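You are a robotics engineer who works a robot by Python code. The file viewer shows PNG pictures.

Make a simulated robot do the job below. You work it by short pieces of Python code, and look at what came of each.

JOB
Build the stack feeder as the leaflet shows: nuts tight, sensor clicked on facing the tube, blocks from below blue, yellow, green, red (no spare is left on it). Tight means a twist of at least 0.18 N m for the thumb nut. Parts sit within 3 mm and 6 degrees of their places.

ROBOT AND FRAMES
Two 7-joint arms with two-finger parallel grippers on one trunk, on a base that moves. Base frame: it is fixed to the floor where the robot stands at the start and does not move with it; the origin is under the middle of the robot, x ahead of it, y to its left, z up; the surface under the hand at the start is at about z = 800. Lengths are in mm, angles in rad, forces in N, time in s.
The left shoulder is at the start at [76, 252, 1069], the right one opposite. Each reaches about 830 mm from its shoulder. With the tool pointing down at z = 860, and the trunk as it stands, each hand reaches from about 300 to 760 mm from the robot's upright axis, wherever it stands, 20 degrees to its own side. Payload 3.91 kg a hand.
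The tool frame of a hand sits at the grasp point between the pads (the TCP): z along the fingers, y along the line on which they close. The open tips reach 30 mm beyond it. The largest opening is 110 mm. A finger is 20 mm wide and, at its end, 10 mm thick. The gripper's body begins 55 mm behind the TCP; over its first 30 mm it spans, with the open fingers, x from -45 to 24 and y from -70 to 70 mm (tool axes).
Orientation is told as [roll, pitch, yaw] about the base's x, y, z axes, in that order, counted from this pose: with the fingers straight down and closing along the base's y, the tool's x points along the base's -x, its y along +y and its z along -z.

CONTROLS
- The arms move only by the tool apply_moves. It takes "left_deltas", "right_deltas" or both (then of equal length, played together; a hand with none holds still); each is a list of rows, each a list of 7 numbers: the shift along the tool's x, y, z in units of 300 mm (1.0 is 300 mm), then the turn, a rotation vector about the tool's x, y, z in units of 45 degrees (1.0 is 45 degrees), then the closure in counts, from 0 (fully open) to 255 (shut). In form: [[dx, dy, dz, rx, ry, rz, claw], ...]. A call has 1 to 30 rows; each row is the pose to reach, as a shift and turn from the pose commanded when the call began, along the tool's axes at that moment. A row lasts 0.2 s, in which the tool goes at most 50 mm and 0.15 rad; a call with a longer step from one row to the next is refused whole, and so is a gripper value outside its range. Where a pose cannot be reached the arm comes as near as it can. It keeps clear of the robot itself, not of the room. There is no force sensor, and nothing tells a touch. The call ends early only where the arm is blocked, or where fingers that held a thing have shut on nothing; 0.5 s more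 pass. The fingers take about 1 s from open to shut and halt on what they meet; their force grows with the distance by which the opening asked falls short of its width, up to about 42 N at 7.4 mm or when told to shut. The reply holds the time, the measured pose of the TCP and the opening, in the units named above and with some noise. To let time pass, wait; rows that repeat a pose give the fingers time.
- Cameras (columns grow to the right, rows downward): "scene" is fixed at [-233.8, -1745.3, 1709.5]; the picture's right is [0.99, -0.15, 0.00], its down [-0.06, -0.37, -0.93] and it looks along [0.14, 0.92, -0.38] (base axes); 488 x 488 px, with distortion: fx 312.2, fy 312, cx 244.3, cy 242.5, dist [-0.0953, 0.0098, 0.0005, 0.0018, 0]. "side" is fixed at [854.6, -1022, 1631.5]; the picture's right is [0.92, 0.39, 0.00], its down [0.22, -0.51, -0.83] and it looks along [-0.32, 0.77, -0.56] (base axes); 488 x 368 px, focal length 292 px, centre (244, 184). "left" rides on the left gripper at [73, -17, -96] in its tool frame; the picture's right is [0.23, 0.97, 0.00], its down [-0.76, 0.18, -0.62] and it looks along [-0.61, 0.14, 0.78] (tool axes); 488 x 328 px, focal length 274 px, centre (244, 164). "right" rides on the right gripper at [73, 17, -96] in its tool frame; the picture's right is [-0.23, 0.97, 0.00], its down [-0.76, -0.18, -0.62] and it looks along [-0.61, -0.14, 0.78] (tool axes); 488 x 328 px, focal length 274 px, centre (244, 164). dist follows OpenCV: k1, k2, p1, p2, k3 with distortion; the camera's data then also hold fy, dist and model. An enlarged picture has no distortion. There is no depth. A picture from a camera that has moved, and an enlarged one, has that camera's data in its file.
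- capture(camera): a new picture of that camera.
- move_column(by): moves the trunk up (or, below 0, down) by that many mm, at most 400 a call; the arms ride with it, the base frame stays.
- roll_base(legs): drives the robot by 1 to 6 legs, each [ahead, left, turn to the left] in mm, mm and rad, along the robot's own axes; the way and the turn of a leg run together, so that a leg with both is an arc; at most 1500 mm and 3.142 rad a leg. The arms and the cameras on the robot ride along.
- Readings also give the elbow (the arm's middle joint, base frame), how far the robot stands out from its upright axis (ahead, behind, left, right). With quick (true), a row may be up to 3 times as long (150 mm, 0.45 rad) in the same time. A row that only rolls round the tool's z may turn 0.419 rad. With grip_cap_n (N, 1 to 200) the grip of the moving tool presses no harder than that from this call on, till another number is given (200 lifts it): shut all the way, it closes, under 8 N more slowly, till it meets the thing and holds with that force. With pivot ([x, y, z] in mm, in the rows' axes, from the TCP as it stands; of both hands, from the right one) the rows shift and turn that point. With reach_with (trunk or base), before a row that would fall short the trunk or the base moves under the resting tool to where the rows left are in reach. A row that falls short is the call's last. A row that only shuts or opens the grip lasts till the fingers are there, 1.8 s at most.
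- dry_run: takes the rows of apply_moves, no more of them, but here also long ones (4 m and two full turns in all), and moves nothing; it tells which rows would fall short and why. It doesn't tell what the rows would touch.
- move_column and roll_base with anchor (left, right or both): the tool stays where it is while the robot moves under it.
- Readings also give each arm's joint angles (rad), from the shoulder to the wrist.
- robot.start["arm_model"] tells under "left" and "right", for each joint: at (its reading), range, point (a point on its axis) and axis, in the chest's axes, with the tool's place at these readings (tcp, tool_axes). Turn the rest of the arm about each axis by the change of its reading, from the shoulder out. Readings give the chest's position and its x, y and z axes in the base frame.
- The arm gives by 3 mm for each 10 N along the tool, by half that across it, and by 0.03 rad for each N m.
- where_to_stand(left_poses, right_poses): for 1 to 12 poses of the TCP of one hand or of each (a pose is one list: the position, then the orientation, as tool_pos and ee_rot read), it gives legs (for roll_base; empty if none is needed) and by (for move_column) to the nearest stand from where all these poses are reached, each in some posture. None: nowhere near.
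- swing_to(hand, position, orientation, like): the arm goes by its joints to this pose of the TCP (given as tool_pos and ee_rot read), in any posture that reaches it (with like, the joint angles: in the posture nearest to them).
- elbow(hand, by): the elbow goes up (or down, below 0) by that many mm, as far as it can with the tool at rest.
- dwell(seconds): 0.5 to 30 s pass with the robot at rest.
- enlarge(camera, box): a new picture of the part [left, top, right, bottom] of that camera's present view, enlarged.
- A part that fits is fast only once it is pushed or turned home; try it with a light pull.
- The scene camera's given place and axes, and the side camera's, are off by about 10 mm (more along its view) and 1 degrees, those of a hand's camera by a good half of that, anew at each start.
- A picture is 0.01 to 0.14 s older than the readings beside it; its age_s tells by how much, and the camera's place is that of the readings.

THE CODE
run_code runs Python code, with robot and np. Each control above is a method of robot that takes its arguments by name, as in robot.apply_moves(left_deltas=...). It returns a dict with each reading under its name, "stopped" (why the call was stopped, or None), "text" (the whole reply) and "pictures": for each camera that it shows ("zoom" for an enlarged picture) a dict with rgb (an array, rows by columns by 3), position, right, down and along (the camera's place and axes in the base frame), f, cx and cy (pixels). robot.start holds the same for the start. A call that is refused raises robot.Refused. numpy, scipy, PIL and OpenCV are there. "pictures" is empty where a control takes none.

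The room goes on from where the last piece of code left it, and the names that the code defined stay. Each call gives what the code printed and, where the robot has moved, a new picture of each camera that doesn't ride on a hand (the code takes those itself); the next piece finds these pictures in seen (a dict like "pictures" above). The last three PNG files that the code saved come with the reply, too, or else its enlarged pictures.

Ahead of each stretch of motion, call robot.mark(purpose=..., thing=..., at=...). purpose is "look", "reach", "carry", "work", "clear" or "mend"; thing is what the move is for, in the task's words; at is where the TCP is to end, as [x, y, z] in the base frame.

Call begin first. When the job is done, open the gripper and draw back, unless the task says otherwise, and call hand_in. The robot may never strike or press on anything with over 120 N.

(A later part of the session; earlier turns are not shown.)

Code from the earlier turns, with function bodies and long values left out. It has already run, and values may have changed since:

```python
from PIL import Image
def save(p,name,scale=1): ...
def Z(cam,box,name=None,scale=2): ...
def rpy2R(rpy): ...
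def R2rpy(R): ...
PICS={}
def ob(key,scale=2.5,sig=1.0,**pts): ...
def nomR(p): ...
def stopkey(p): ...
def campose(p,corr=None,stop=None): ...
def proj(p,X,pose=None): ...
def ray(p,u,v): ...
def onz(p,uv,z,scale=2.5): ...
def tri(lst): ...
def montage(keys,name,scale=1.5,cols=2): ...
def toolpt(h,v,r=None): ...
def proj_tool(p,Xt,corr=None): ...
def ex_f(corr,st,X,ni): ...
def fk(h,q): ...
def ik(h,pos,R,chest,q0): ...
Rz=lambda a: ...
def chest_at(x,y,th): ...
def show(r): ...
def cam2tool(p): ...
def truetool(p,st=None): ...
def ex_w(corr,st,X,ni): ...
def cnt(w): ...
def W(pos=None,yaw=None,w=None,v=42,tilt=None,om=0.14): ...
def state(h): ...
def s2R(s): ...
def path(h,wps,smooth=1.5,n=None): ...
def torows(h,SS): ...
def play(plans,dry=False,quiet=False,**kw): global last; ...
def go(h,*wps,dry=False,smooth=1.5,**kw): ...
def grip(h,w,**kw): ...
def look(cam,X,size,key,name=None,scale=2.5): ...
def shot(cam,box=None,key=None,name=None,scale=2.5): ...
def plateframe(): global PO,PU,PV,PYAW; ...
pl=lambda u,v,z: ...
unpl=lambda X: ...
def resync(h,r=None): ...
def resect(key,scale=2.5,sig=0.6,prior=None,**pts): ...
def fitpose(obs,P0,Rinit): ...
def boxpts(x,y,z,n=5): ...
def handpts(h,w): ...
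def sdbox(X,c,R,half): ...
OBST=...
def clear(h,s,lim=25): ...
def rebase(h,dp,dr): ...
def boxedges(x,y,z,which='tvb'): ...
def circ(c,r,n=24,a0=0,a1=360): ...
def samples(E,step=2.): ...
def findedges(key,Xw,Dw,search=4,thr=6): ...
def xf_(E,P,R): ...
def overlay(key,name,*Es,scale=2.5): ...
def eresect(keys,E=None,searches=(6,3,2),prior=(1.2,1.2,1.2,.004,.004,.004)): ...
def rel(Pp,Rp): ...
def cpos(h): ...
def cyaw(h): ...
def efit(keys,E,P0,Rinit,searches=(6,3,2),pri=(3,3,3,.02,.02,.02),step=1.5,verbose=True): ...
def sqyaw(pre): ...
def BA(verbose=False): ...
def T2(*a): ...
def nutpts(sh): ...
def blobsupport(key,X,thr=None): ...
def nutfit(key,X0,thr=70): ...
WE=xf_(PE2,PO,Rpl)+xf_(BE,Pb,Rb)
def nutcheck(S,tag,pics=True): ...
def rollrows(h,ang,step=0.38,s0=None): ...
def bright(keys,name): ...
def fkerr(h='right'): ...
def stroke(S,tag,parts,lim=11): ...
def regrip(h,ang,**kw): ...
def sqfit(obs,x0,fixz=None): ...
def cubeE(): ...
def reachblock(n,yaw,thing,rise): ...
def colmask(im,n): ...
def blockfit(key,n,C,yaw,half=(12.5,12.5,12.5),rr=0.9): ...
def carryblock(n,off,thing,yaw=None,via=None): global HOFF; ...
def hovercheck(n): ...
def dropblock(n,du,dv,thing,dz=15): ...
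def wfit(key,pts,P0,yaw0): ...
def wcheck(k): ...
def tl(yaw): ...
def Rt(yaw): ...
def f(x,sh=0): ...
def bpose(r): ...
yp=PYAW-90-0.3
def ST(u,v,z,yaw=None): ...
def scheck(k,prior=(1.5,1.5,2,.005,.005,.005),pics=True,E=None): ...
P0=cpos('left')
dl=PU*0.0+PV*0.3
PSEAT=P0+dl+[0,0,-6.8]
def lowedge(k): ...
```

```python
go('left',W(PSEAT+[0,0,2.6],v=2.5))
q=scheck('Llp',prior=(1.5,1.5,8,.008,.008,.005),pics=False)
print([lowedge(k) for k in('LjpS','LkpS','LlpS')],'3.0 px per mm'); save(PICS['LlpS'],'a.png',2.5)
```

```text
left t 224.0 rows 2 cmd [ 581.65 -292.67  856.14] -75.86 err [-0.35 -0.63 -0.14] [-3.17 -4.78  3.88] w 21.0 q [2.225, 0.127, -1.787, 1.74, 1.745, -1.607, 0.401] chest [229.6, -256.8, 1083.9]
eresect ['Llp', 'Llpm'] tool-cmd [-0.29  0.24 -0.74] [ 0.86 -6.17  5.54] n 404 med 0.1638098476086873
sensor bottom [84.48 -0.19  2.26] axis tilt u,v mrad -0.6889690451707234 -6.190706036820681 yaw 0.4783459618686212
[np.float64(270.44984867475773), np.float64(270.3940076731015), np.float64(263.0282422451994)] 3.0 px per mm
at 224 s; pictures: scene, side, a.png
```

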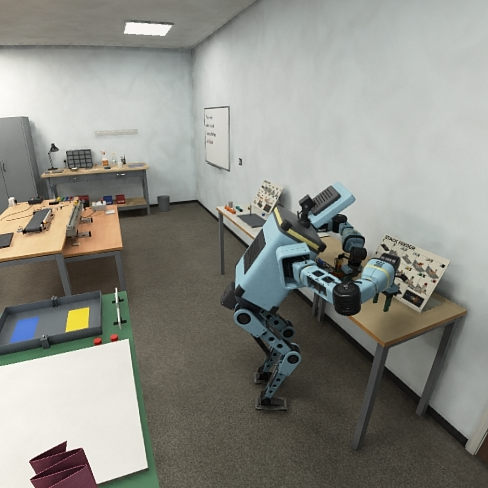

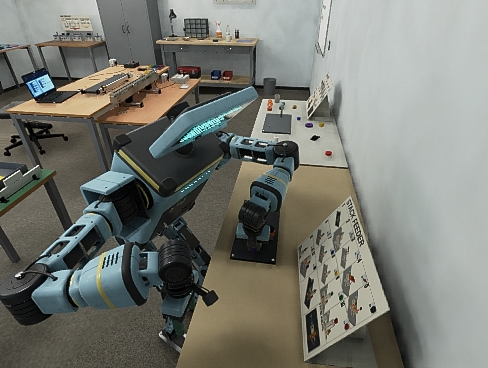

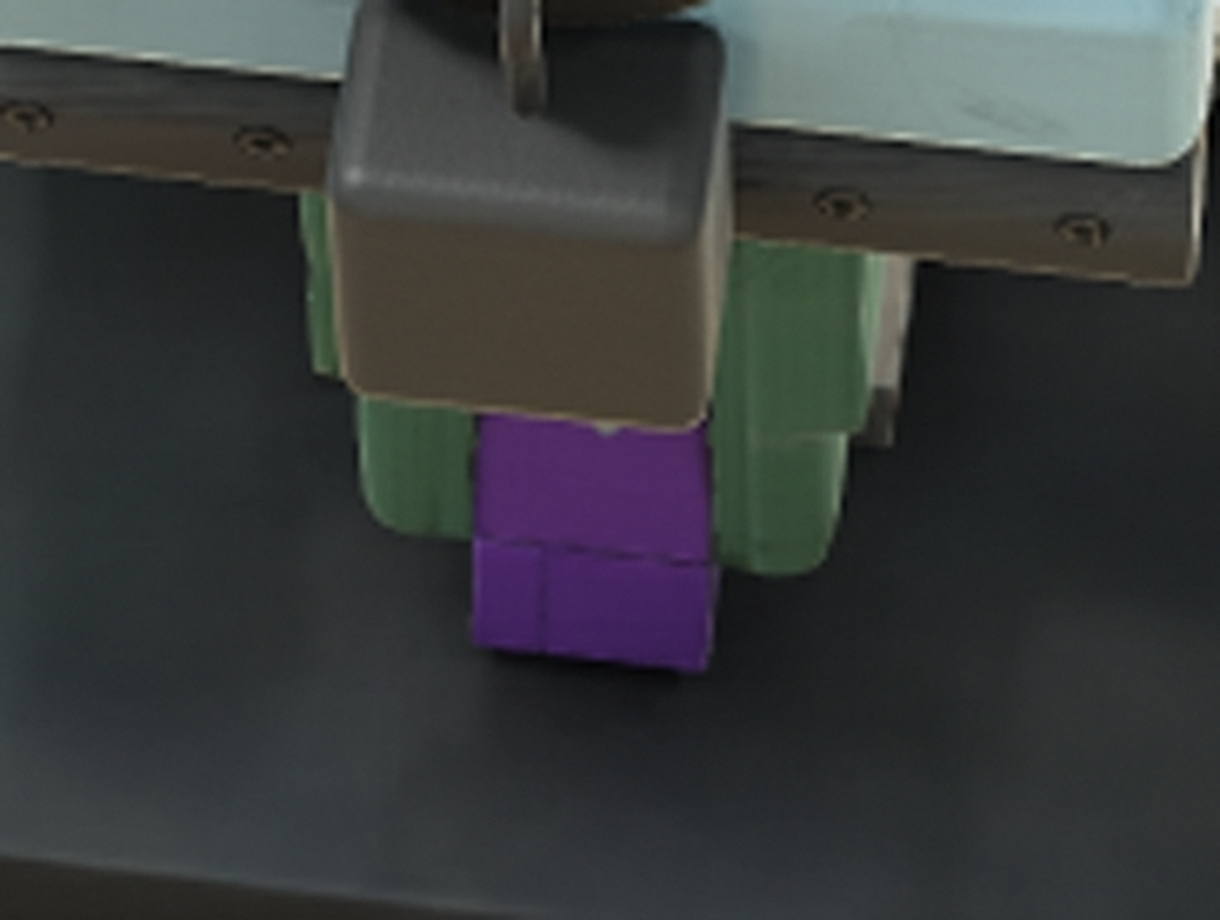

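```python
robot.mark(purpose='mend',thing='sensor',at=(PSEAT+[0,0,16]).tolist())
go('left',W(PSEAT+PU*0.2+[0,0,16],v=5))
q=scheck('Lmp',prior=(1.5,1.5,3,.008,.008,.005))
```

```text
left t 225.1 rows 5 cmd [ 581.7  -292.86  869.54] -75.86 err [-0.8   0.36  0.06] [ 1.67 -3.54 -0.13] w 21.0 q [2.244, 0.133, -1.768, 1.744, 1.768, -1.632, 0.4] chest [229.5, -256.6, 1083.9]
eresect ['Lmp', 'Lmpm'] tool-cmd [-0.01  1.87 -0.8 ] [ 3.45 -5.1   5.94] n 437 med 0.16969143524106406
sensor bottom [83.04  0.47 15.62] axis tilt u,v mrad 2.082320086975848 -5.795122650091106 yaw 0.5007874289034699
at 225 s; pictures: scene, side, a.png, b.png
```

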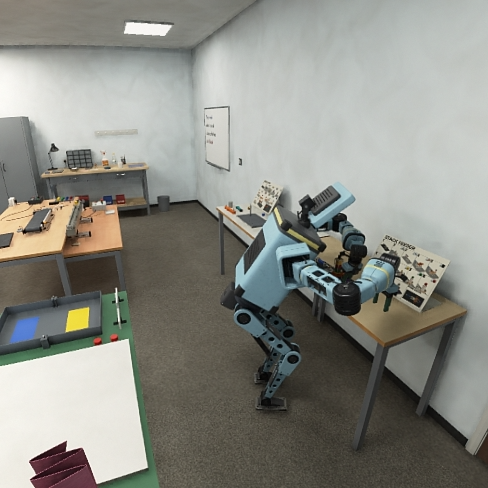

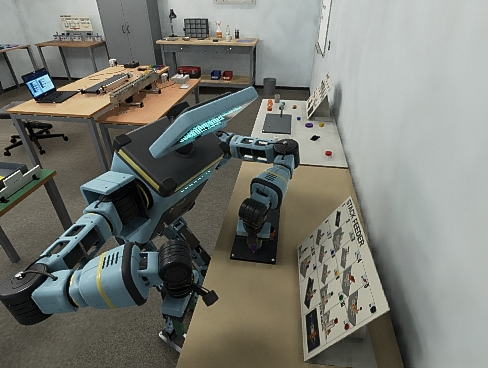

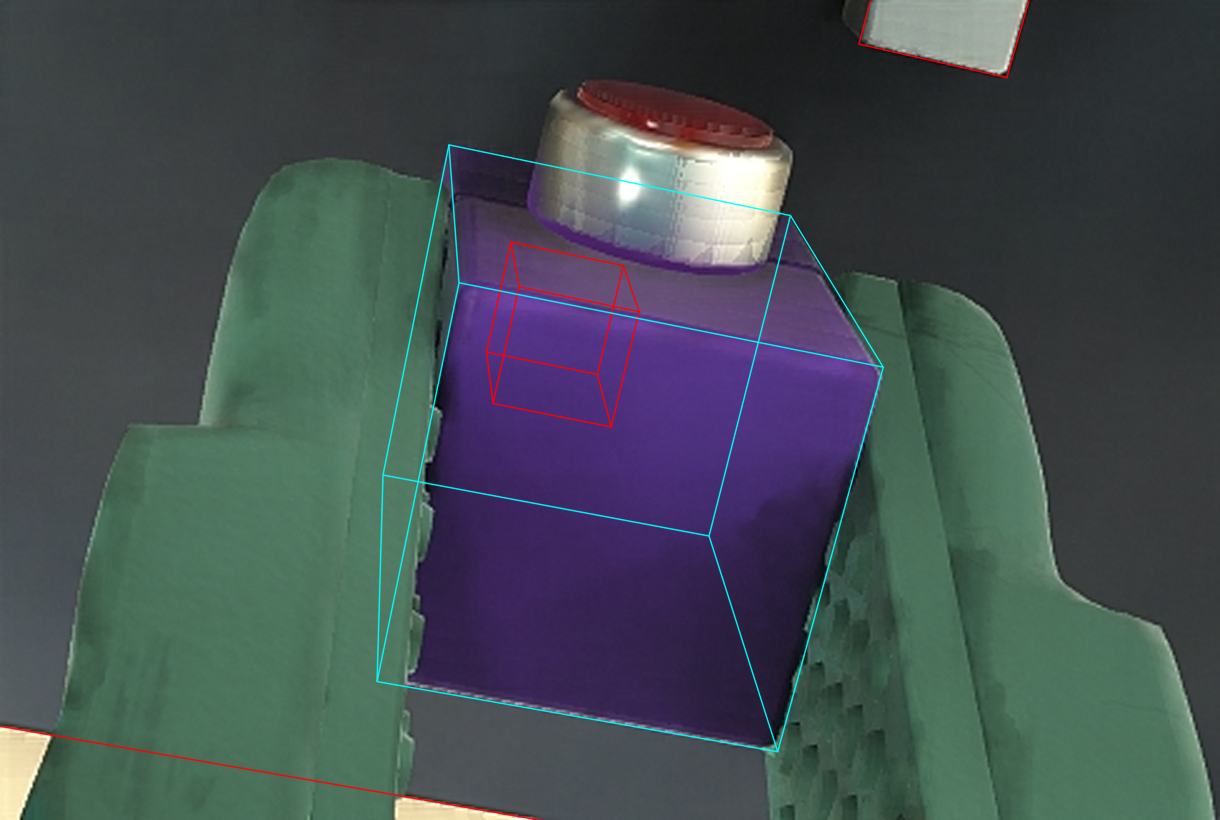

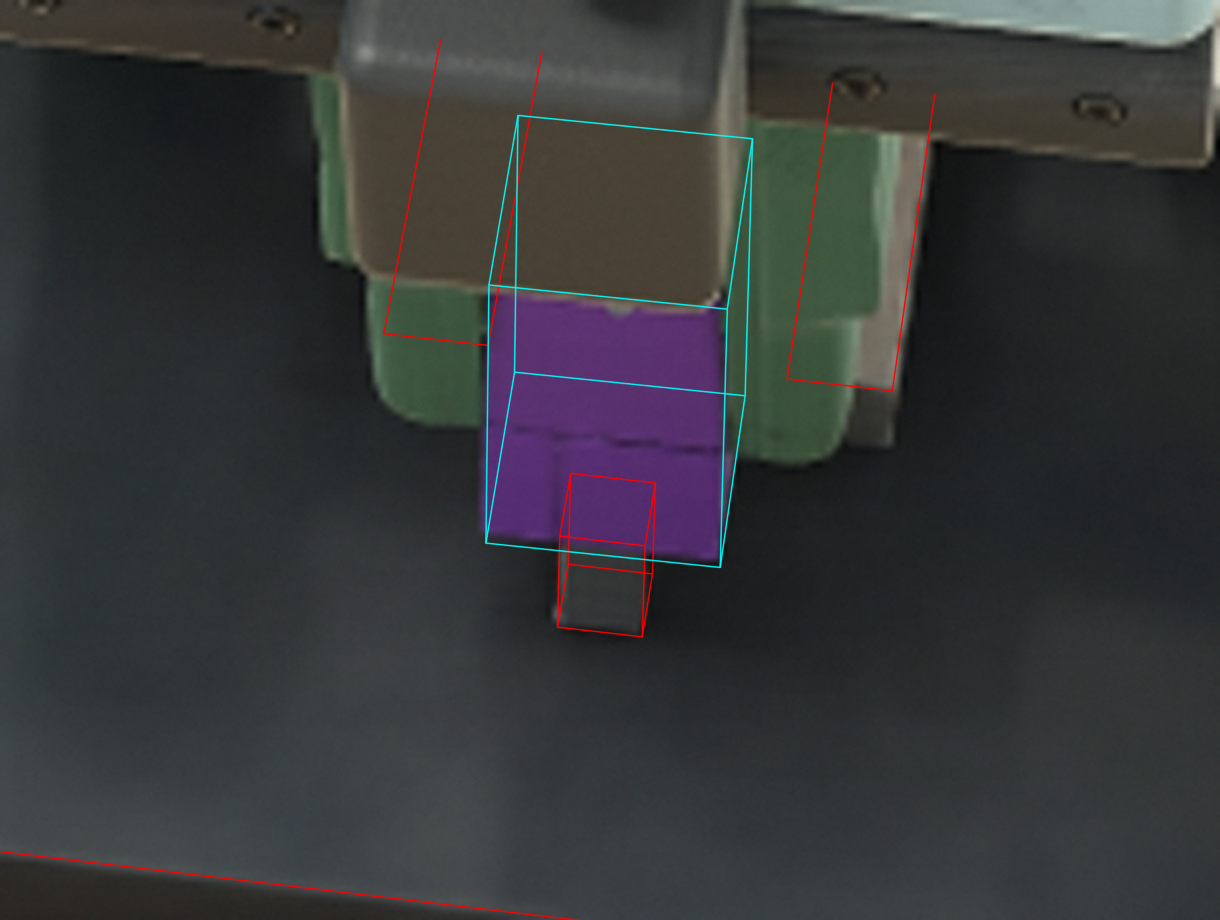

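```python
robot.mark(purpose='mend',thing='sensor',at=PSEAT.tolist())
go('left',W(cpos('left')+PU*1.6+PV*-0.25+[0,0,-2.3],v=2.5))
q=scheck('Lnp',prior=(2,2,3,.008,.008,.005),pics=False)
```

```text
left t 225.8 rows 3 cmd [ 581.85 -294.47  867.24] -75.86 err [-1.05  0.37 -0.34] [ 0.94 -4.72  2.6 ] w 21.0 q [2.241, 0.126, -1.77, 1.737, 1.765, -1.63, 0.4] chest [229.6, -256.7, 1083.9]
eresect ['Lnp', 'Lnpm'] tool-cmd [-0.28  1.19 -0.69] [ 4.02 -5.41  5.86] n 426 med 0.15905999564460768
sensor bottom [85.22 -0.19 13.43] axis tilt u,v mrad 2.5603097832525217 -6.228988883330419 yaw 0.49645019348177044
at 226 s; pictures: scene, side, 585_zoom.png, 586_zoom.png, 588_zoom.png
```

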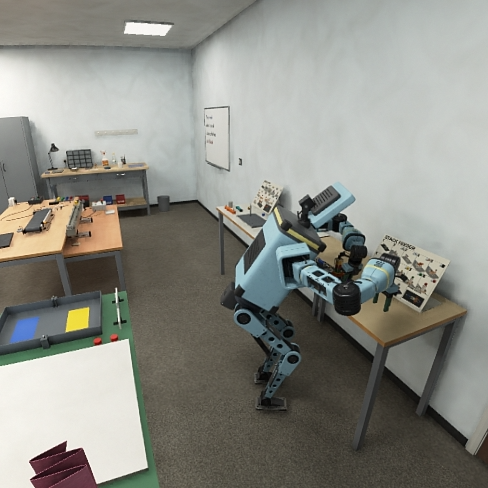

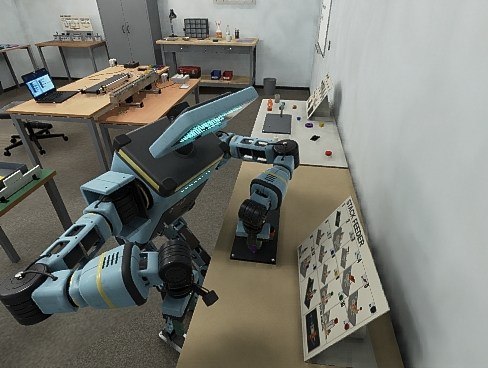

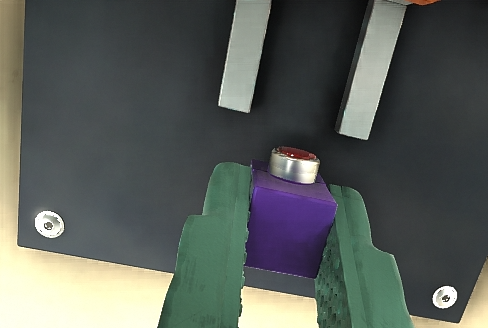

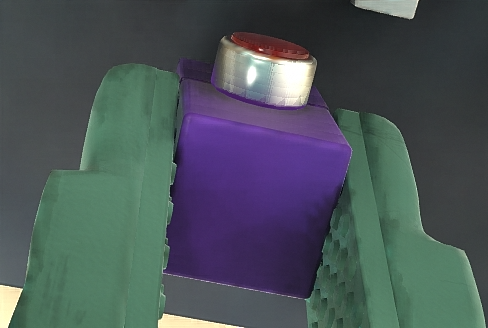

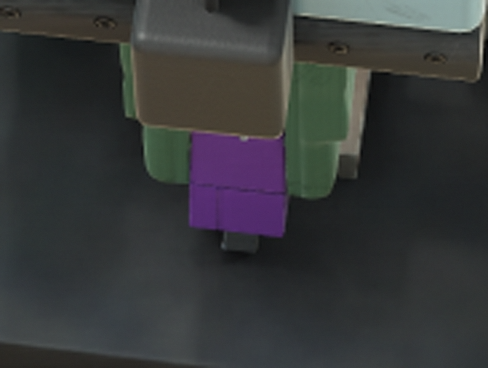

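```python
P1=cpos('left')+PU*-0.55+PV*0.4
go('left',W(P1+[0,0,-0.6],v=1.0),W(P1+[0,0,-7.5],v=2.5),smooth=1.0)
q=scheck('Lop',prior=(2,2,5,.008,.008,.005))
```

```text
left t 227.1 rows 5 cmd [ 582.1  -293.84  859.74] -75.86 err [ 0.1   1.04 -0.54] [ 0.47 -2.86  3.15] w 21.0 q [2.227, 0.127, -1.778, 1.737, 1.751, -1.62, 0.4] chest [229.5, -256.7, 1083.9]
eresect ['Lop', 'Lopm'] tool-cmd [-0.48  1.36 -0.38] [ 2.77 -4.36  5.79] n 415 med 0.16224055018547898
sensor bottom [84.5   0.    6.23] axis tilt u,v mrad 1.6127566603255916 -4.912918059061267 yaw 0.49265894121537634
at 227 s; pictures: scene, side, a.png, b.png
```

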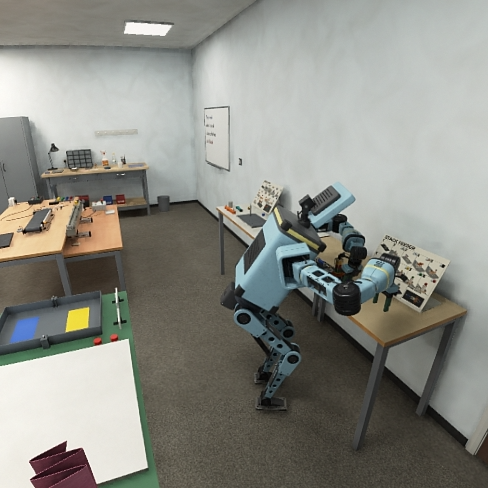

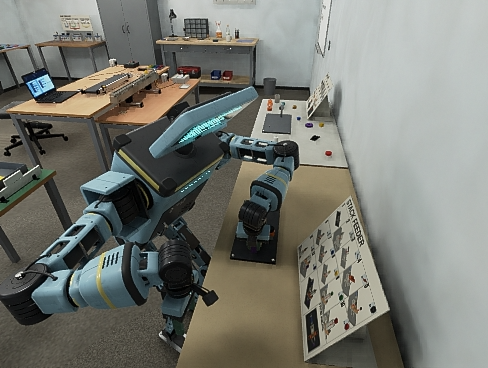

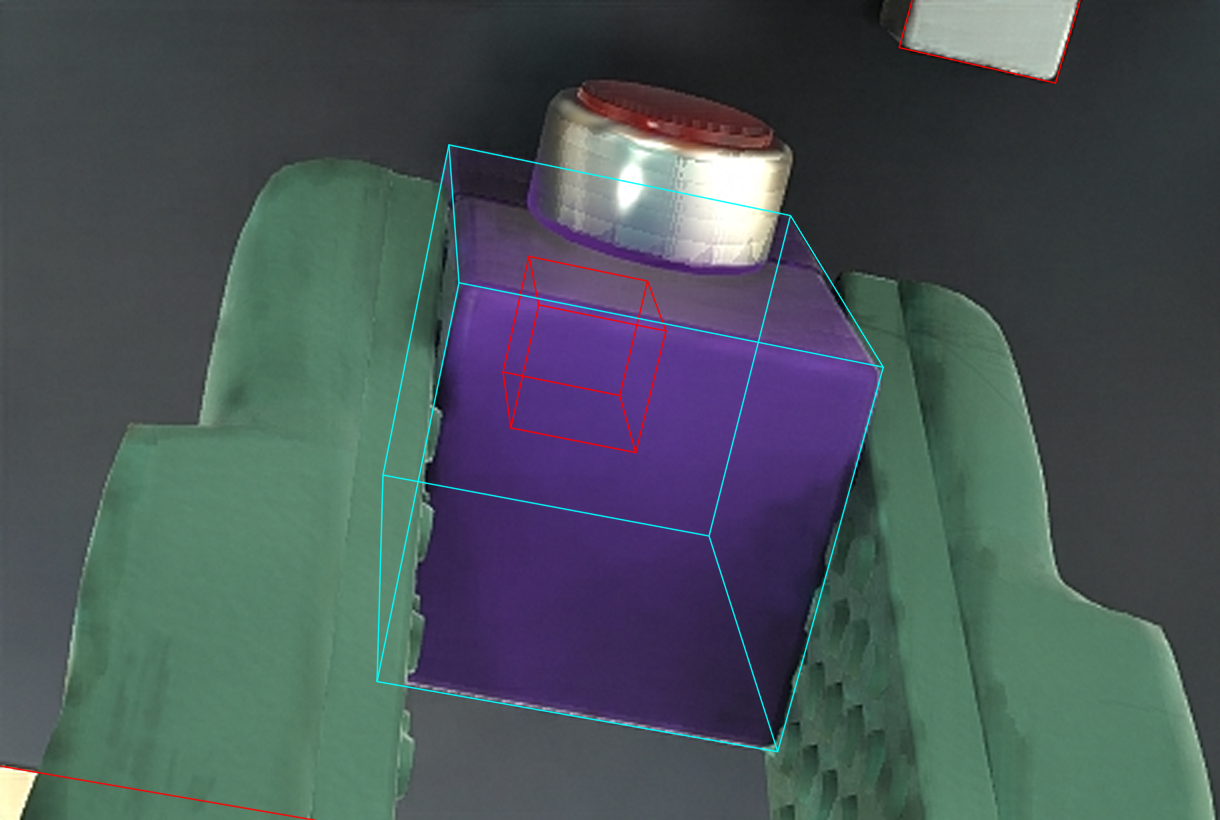

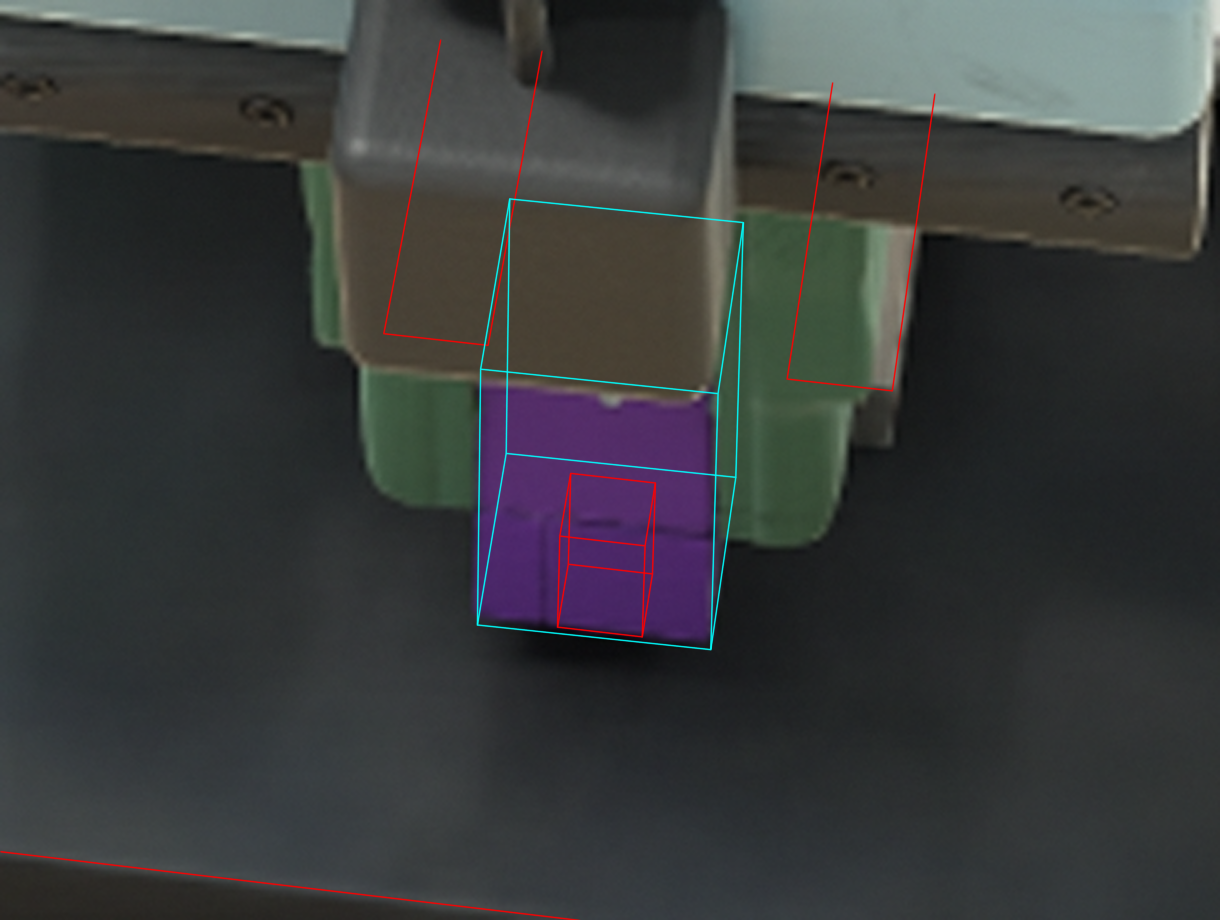

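```python
PS2=cpos('left')+PU*0.3+PV*0.1; PS2[2]=PSEAT[2]
robot.mark(purpose='work',thing='sensor',at=PS2.tolist())
try: go('left',W(PS2+[0,0,-6.4],v=2.2))
except RuntimeError as e: print(e); assert str(e)=='off'
q=scheck('Lpp',prior=(2,2,8,.008,.008,.005),pics=False)
if abs(q[2]+0.13)<0.4:
    go('left',W(PS2+[0,0,-0.5],v=3),W(PS2+[0,0,1.3],v=1.2))
    q=scheck('Lqp',prior=(2,2,8,.008,.008,.005))
    print([round(lowedge(k),2) for k in('LjpS','LkpS','LlpS','LppS','LqpS')],'3.0 px per mm')
```

```text
left t 228.8 rows 8 cmd [ 582.27 -294.1   847.14] -75.86 err [ 0.33 -0.2   7.26] [ 3.61 -3.05  1.87] w 21.0 q [2.215, 0.122, -1.785, 1.728, 1.738, -1.618, 0.398] chest [228.5, -256.8, 1084.6]
eresect ['Lpp', 'Lppm'] tool-cmd [-0.46  1.23  5.85] [ 5.55 -4.26  5.72] n 363 med 0.16334774754255327
sensor bottom [84.81  0.11 -0.12] axis tilt u,v mrad 4.3235426356645545 -5.500504731183001 yaw 0.4878670336130373
left t 229.9 rows 5 cmd [ 582.27 -294.1   854.84] -75.86 err [ 0.33 -0.2  -0.44] [ 0.23 -1.93  3.43] w 21.0 q [2.215, 0.124, -1.784, 1.733, 1.738, -1.616, 0.4] chest [228.8, -257.1, 1085.2]
eresect ['Lqp', 'Lqpm'] tool-cmd [-0.44  1.25 -1.84] [ 5.02 -4.02  5.86] n 365 med 0.16132900233824052
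sensor bottom [84.81  0.11 -0.11] axis tilt u,v mrad 3.870270027416068 -5.12768624080566 yaw 0.4960434918252261
[np.float64(270.45), np.float64(270.39), np.float64(263.03), np.float64(270.59), np.float64(270.48)] 3.0 px per mm
at 230 s; pictures: scene, side, a.png, b.png
```

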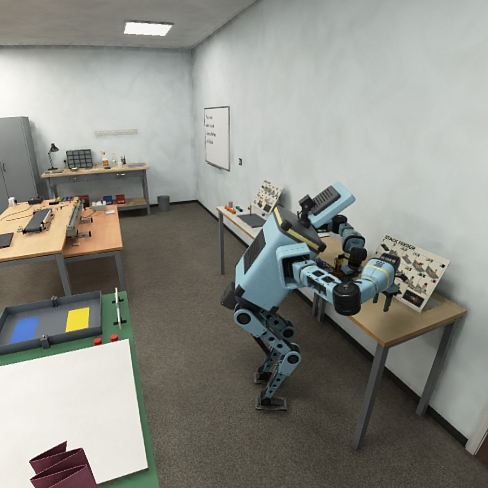

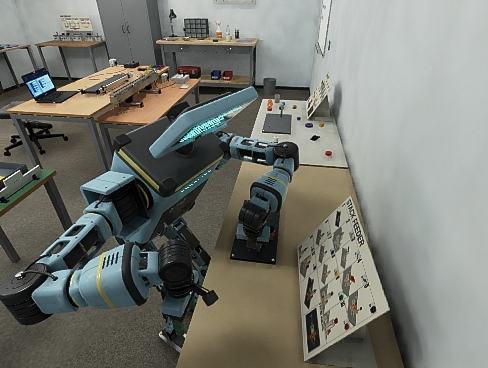

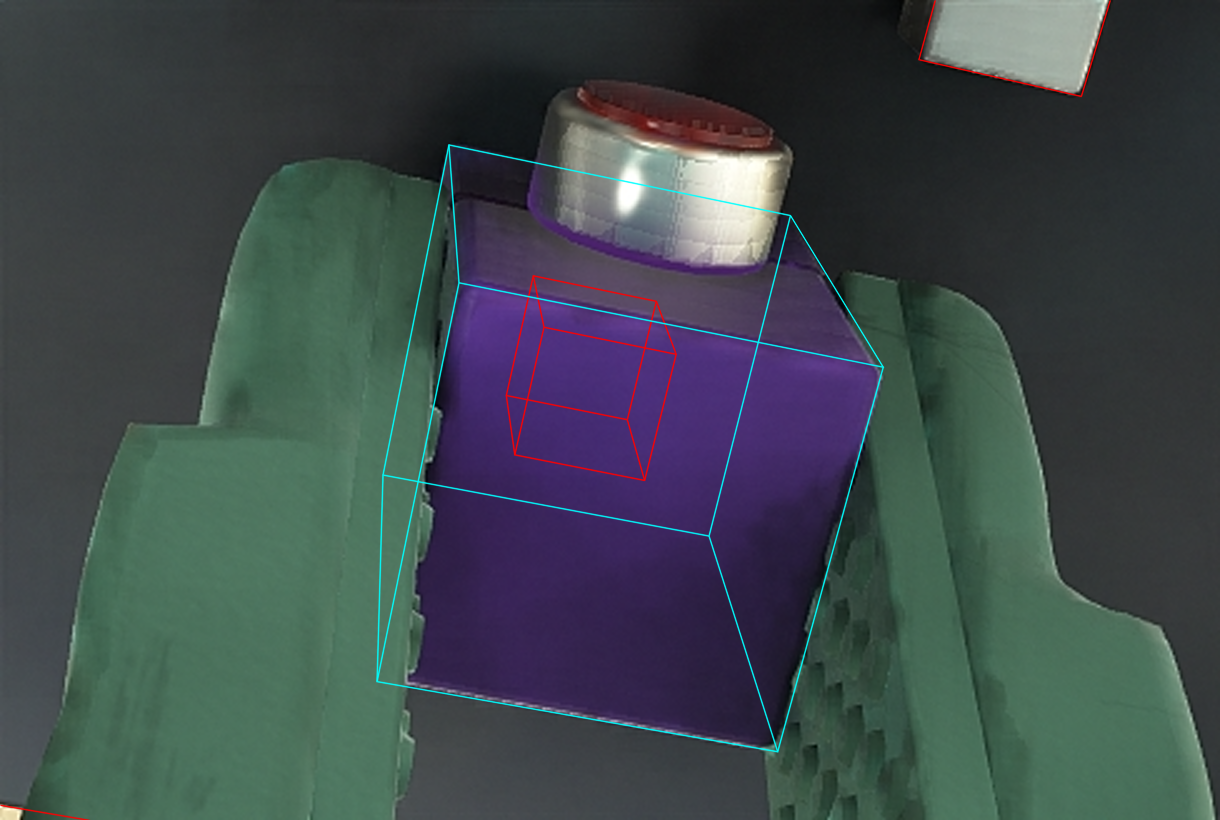

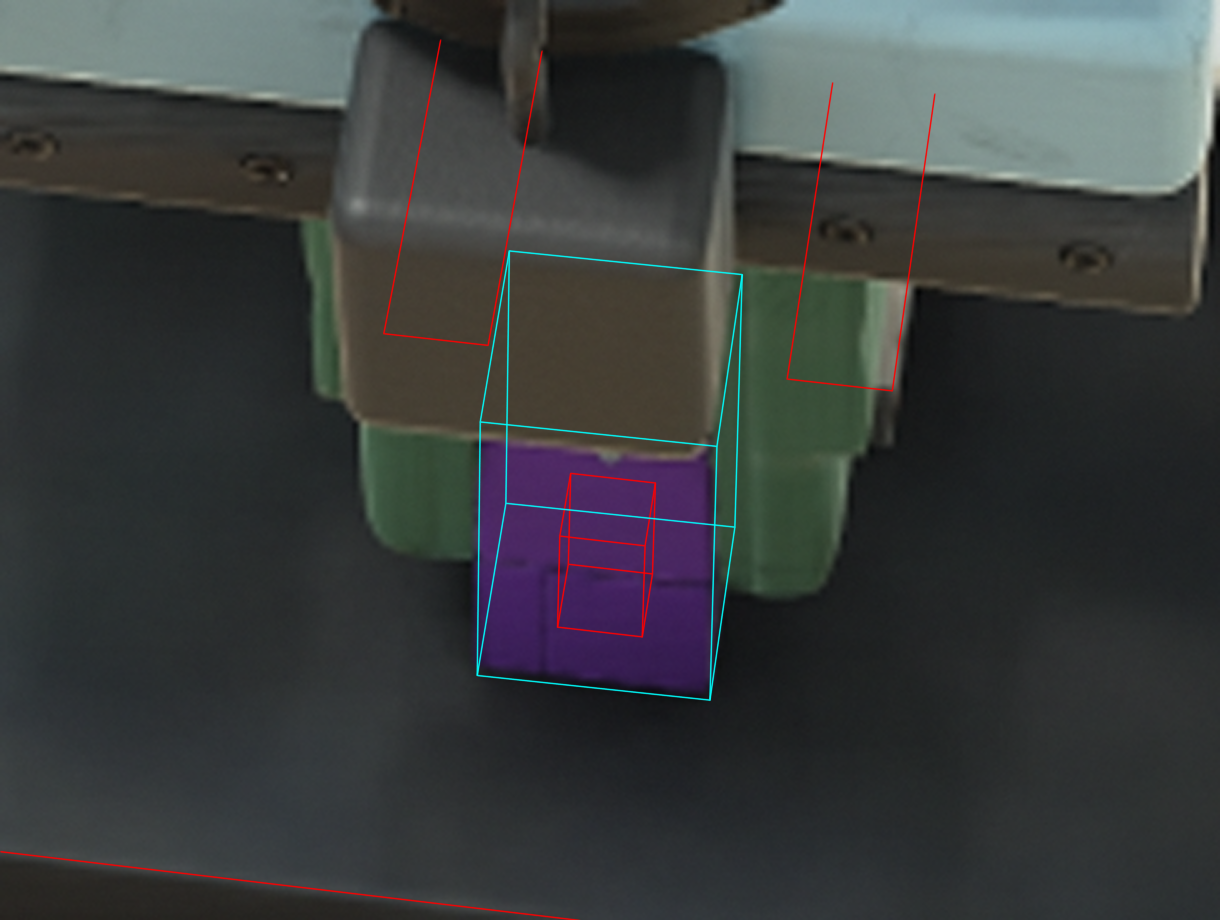

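```python
END=pl(105,115,205)
robot.mark(purpose='clear',thing='sensor',at=END.tolist())
s0=state('left'); s1=s0.copy(); s1[:3]=PS2+[0,0,-0.2]; s2=s1.copy(); s2[6]=46
play({'left':np.array([s1,s2])})
look('side',pl(85,0,18),30,'LrpS'); print('foot edge',lowedge('LrpS'))
SS=path('left',[W(cpos('left')-Rt(yp)[:,2]*50,v=18),W(END,tilt=np.array(tl(yp))*.3,w=60)])
for q in SS: print(unpl(q[:3]),clear('left',q,18))
r=play({'left':SS},dry=True)
if 'every row' in r['text']:
    play({'left':SS})
    look('side',pl(85,0,18),30,'LspS'); print('foot edge',lowedge('LspS'))
    look('side',pl(-10,0,45),100,'Sfin','a.png'); shot('left',None,'Lfin','b.png'); look('scene',pl(-30,0,70),50,'Cfin','c.png')
```

```text
left t 230.6 rows 2 cmd [ 582.27 -294.1   853.34] -75.86 err [-0.67 -0.2   0.76] [ 1.2  -1.68  4.43] w 46.6 q [2.213, 0.124, -1.782, 1.73, 1.738, -1.618, 0.396] chest [228.8, -257.1, 1085.3]
foot edge 270.86665854104456
[93.63 -0.16 47.3 ] [('fing', 'plate', 15.5), ('cam', 'knob', 11.9)]
[97.49 -0.18 60.77] []
[101.98  -0.2   76.43] []
[105.19   7.1   95.11] []
[105.75  29.5  120.02] []
[105.52  56.46 146.82] []
[105.28  83.42 173.61] []
[105.07 106.61 196.66] []
[105. 115. 205.] []
9 rows; dry: every row is in reach
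left t 232.8 rows 9 cmd [ 696.97 -277.75 1015.91] -75.86 err [-0.27  0.85  0.79] [-0.51 -1.16  2.9 ] w 59.2 q [2.405, 0.246, -1.574, 1.435, 1.838, -1.754, 0.017] chest [228.6, -256.3, 1085.4]
foot edge 270.56214013408703
at 233 s; pictures: scene, side, a.png, b.png, c.png
```

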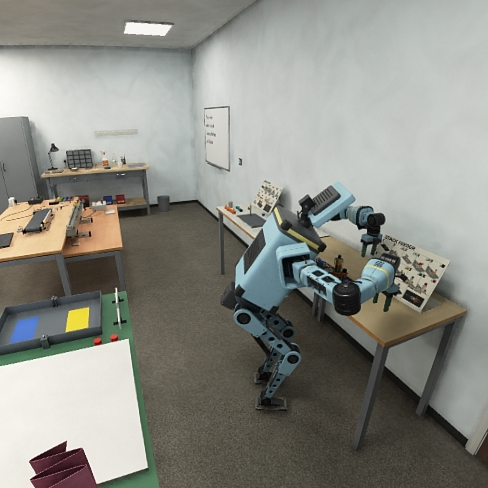

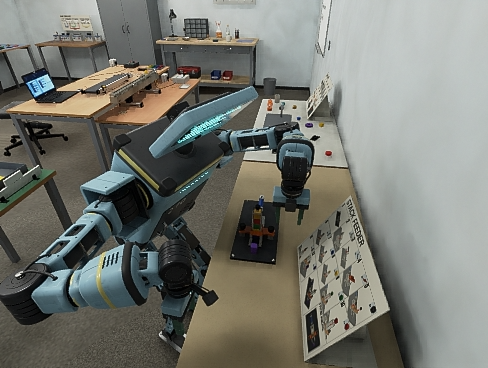

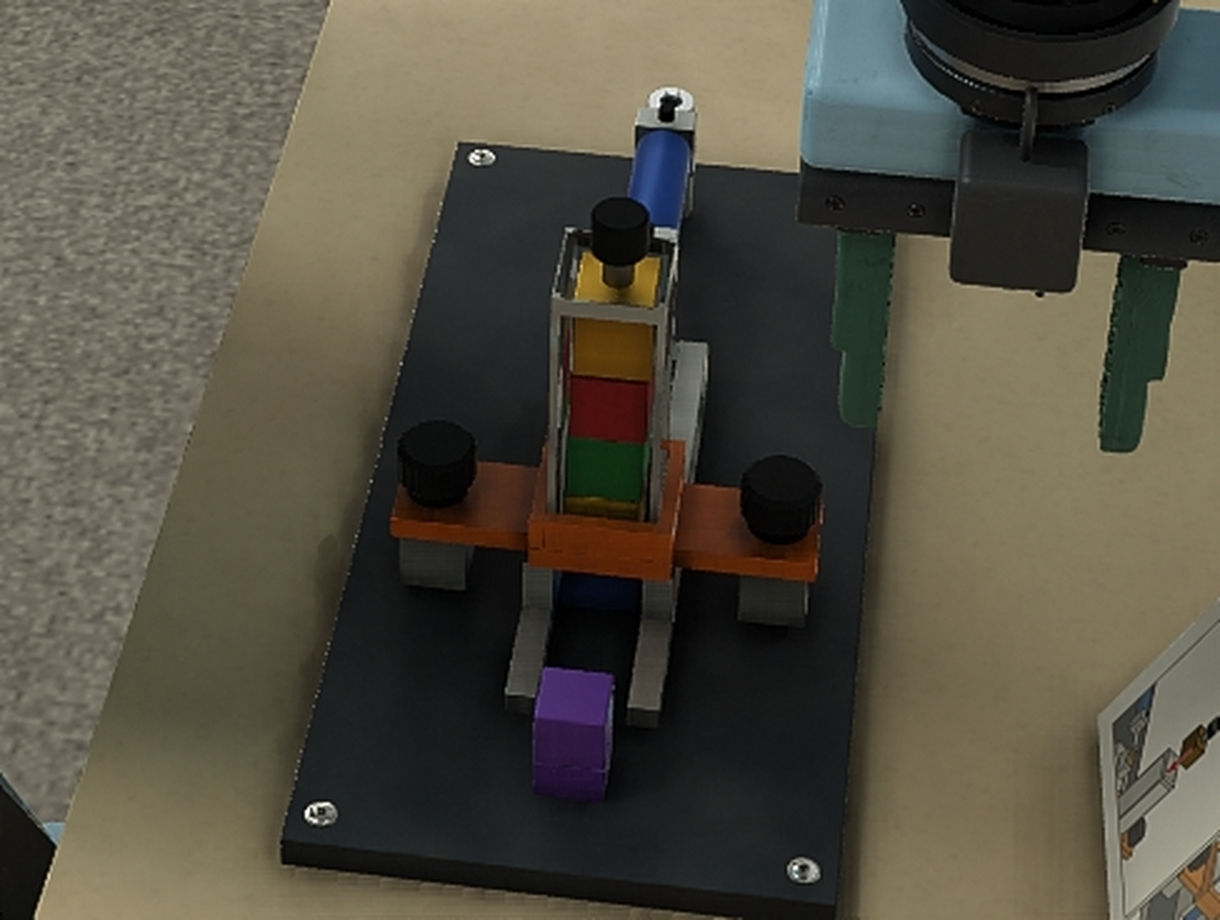

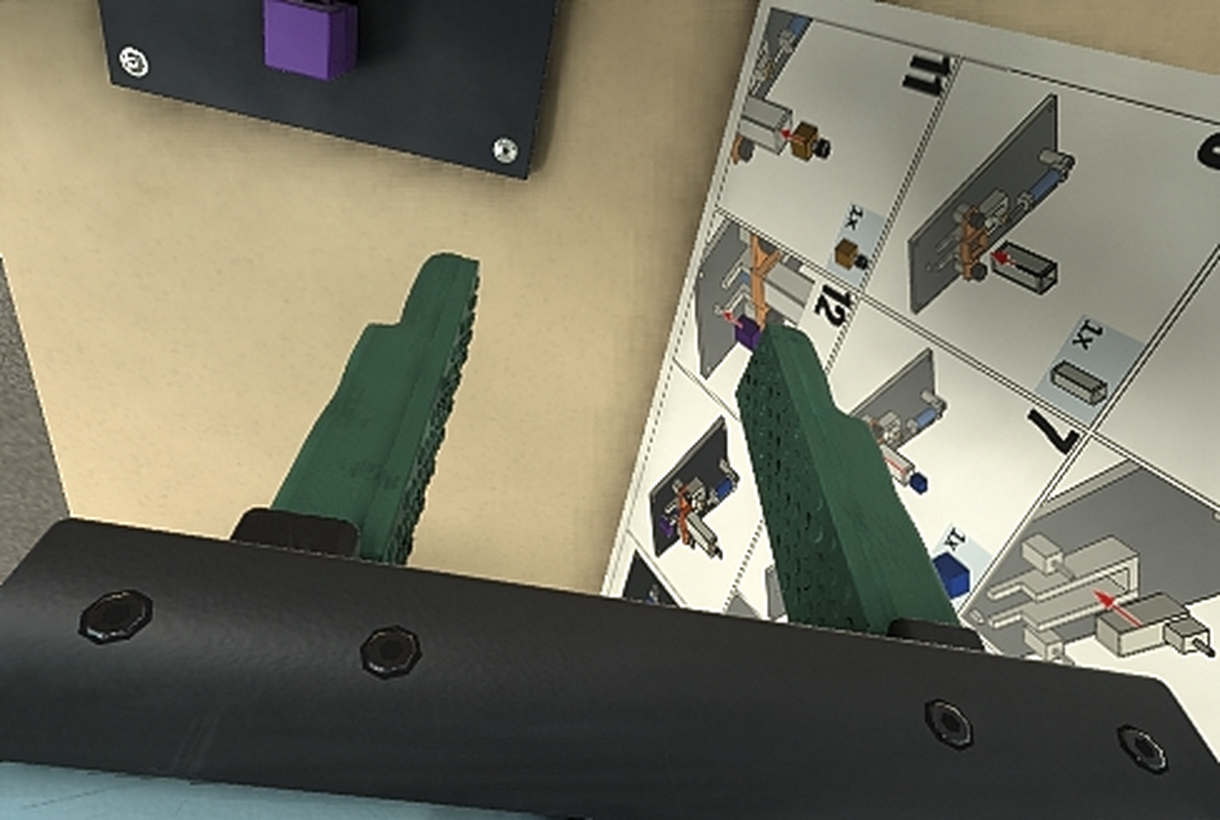

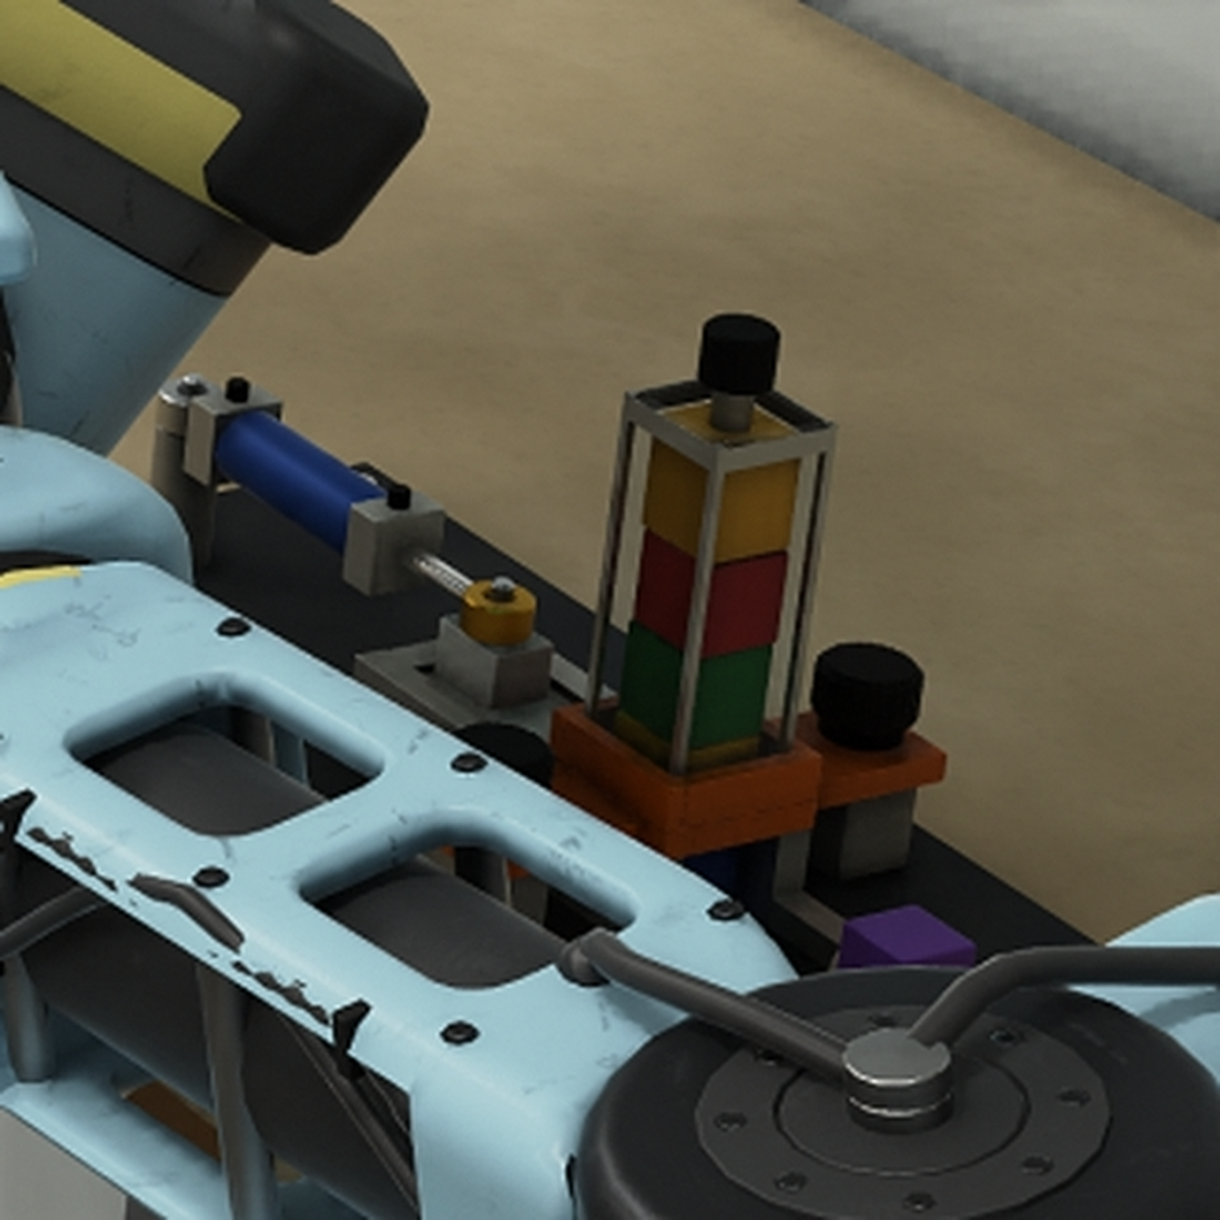

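```python
shot('left',[235,160,315,230],'Lleaf'); Image.fromarray(PICS['Lleaf']['rgb']).resize((1220,820),Image.BICUBIC).rotate(135,expand=True).save('c.png')
acc=[]
for i in range(6):
    p=look('side',pl(10,0,28),26,'Sb'); acc.append(p['rgb'].astype(float))
A=np.mean(acc,0); PICS['Sb']['rgb']=(255*(A/255)**0.6).astype(np.uint8); save(PICS['Sb'],'a.png',2.5)
B=xf_(boxedges((-12.4,12.4),(-12.4,12.4),(0,24.8))+boxedges((-12.4,12.4),(-12.4,12.4),(24.8,49.6)),PO,OBST['plate'][1])
overlay('Sb','b.png',WE,B)
```

```text
at 233 s; pictures: c.png, a.png, b.png
```

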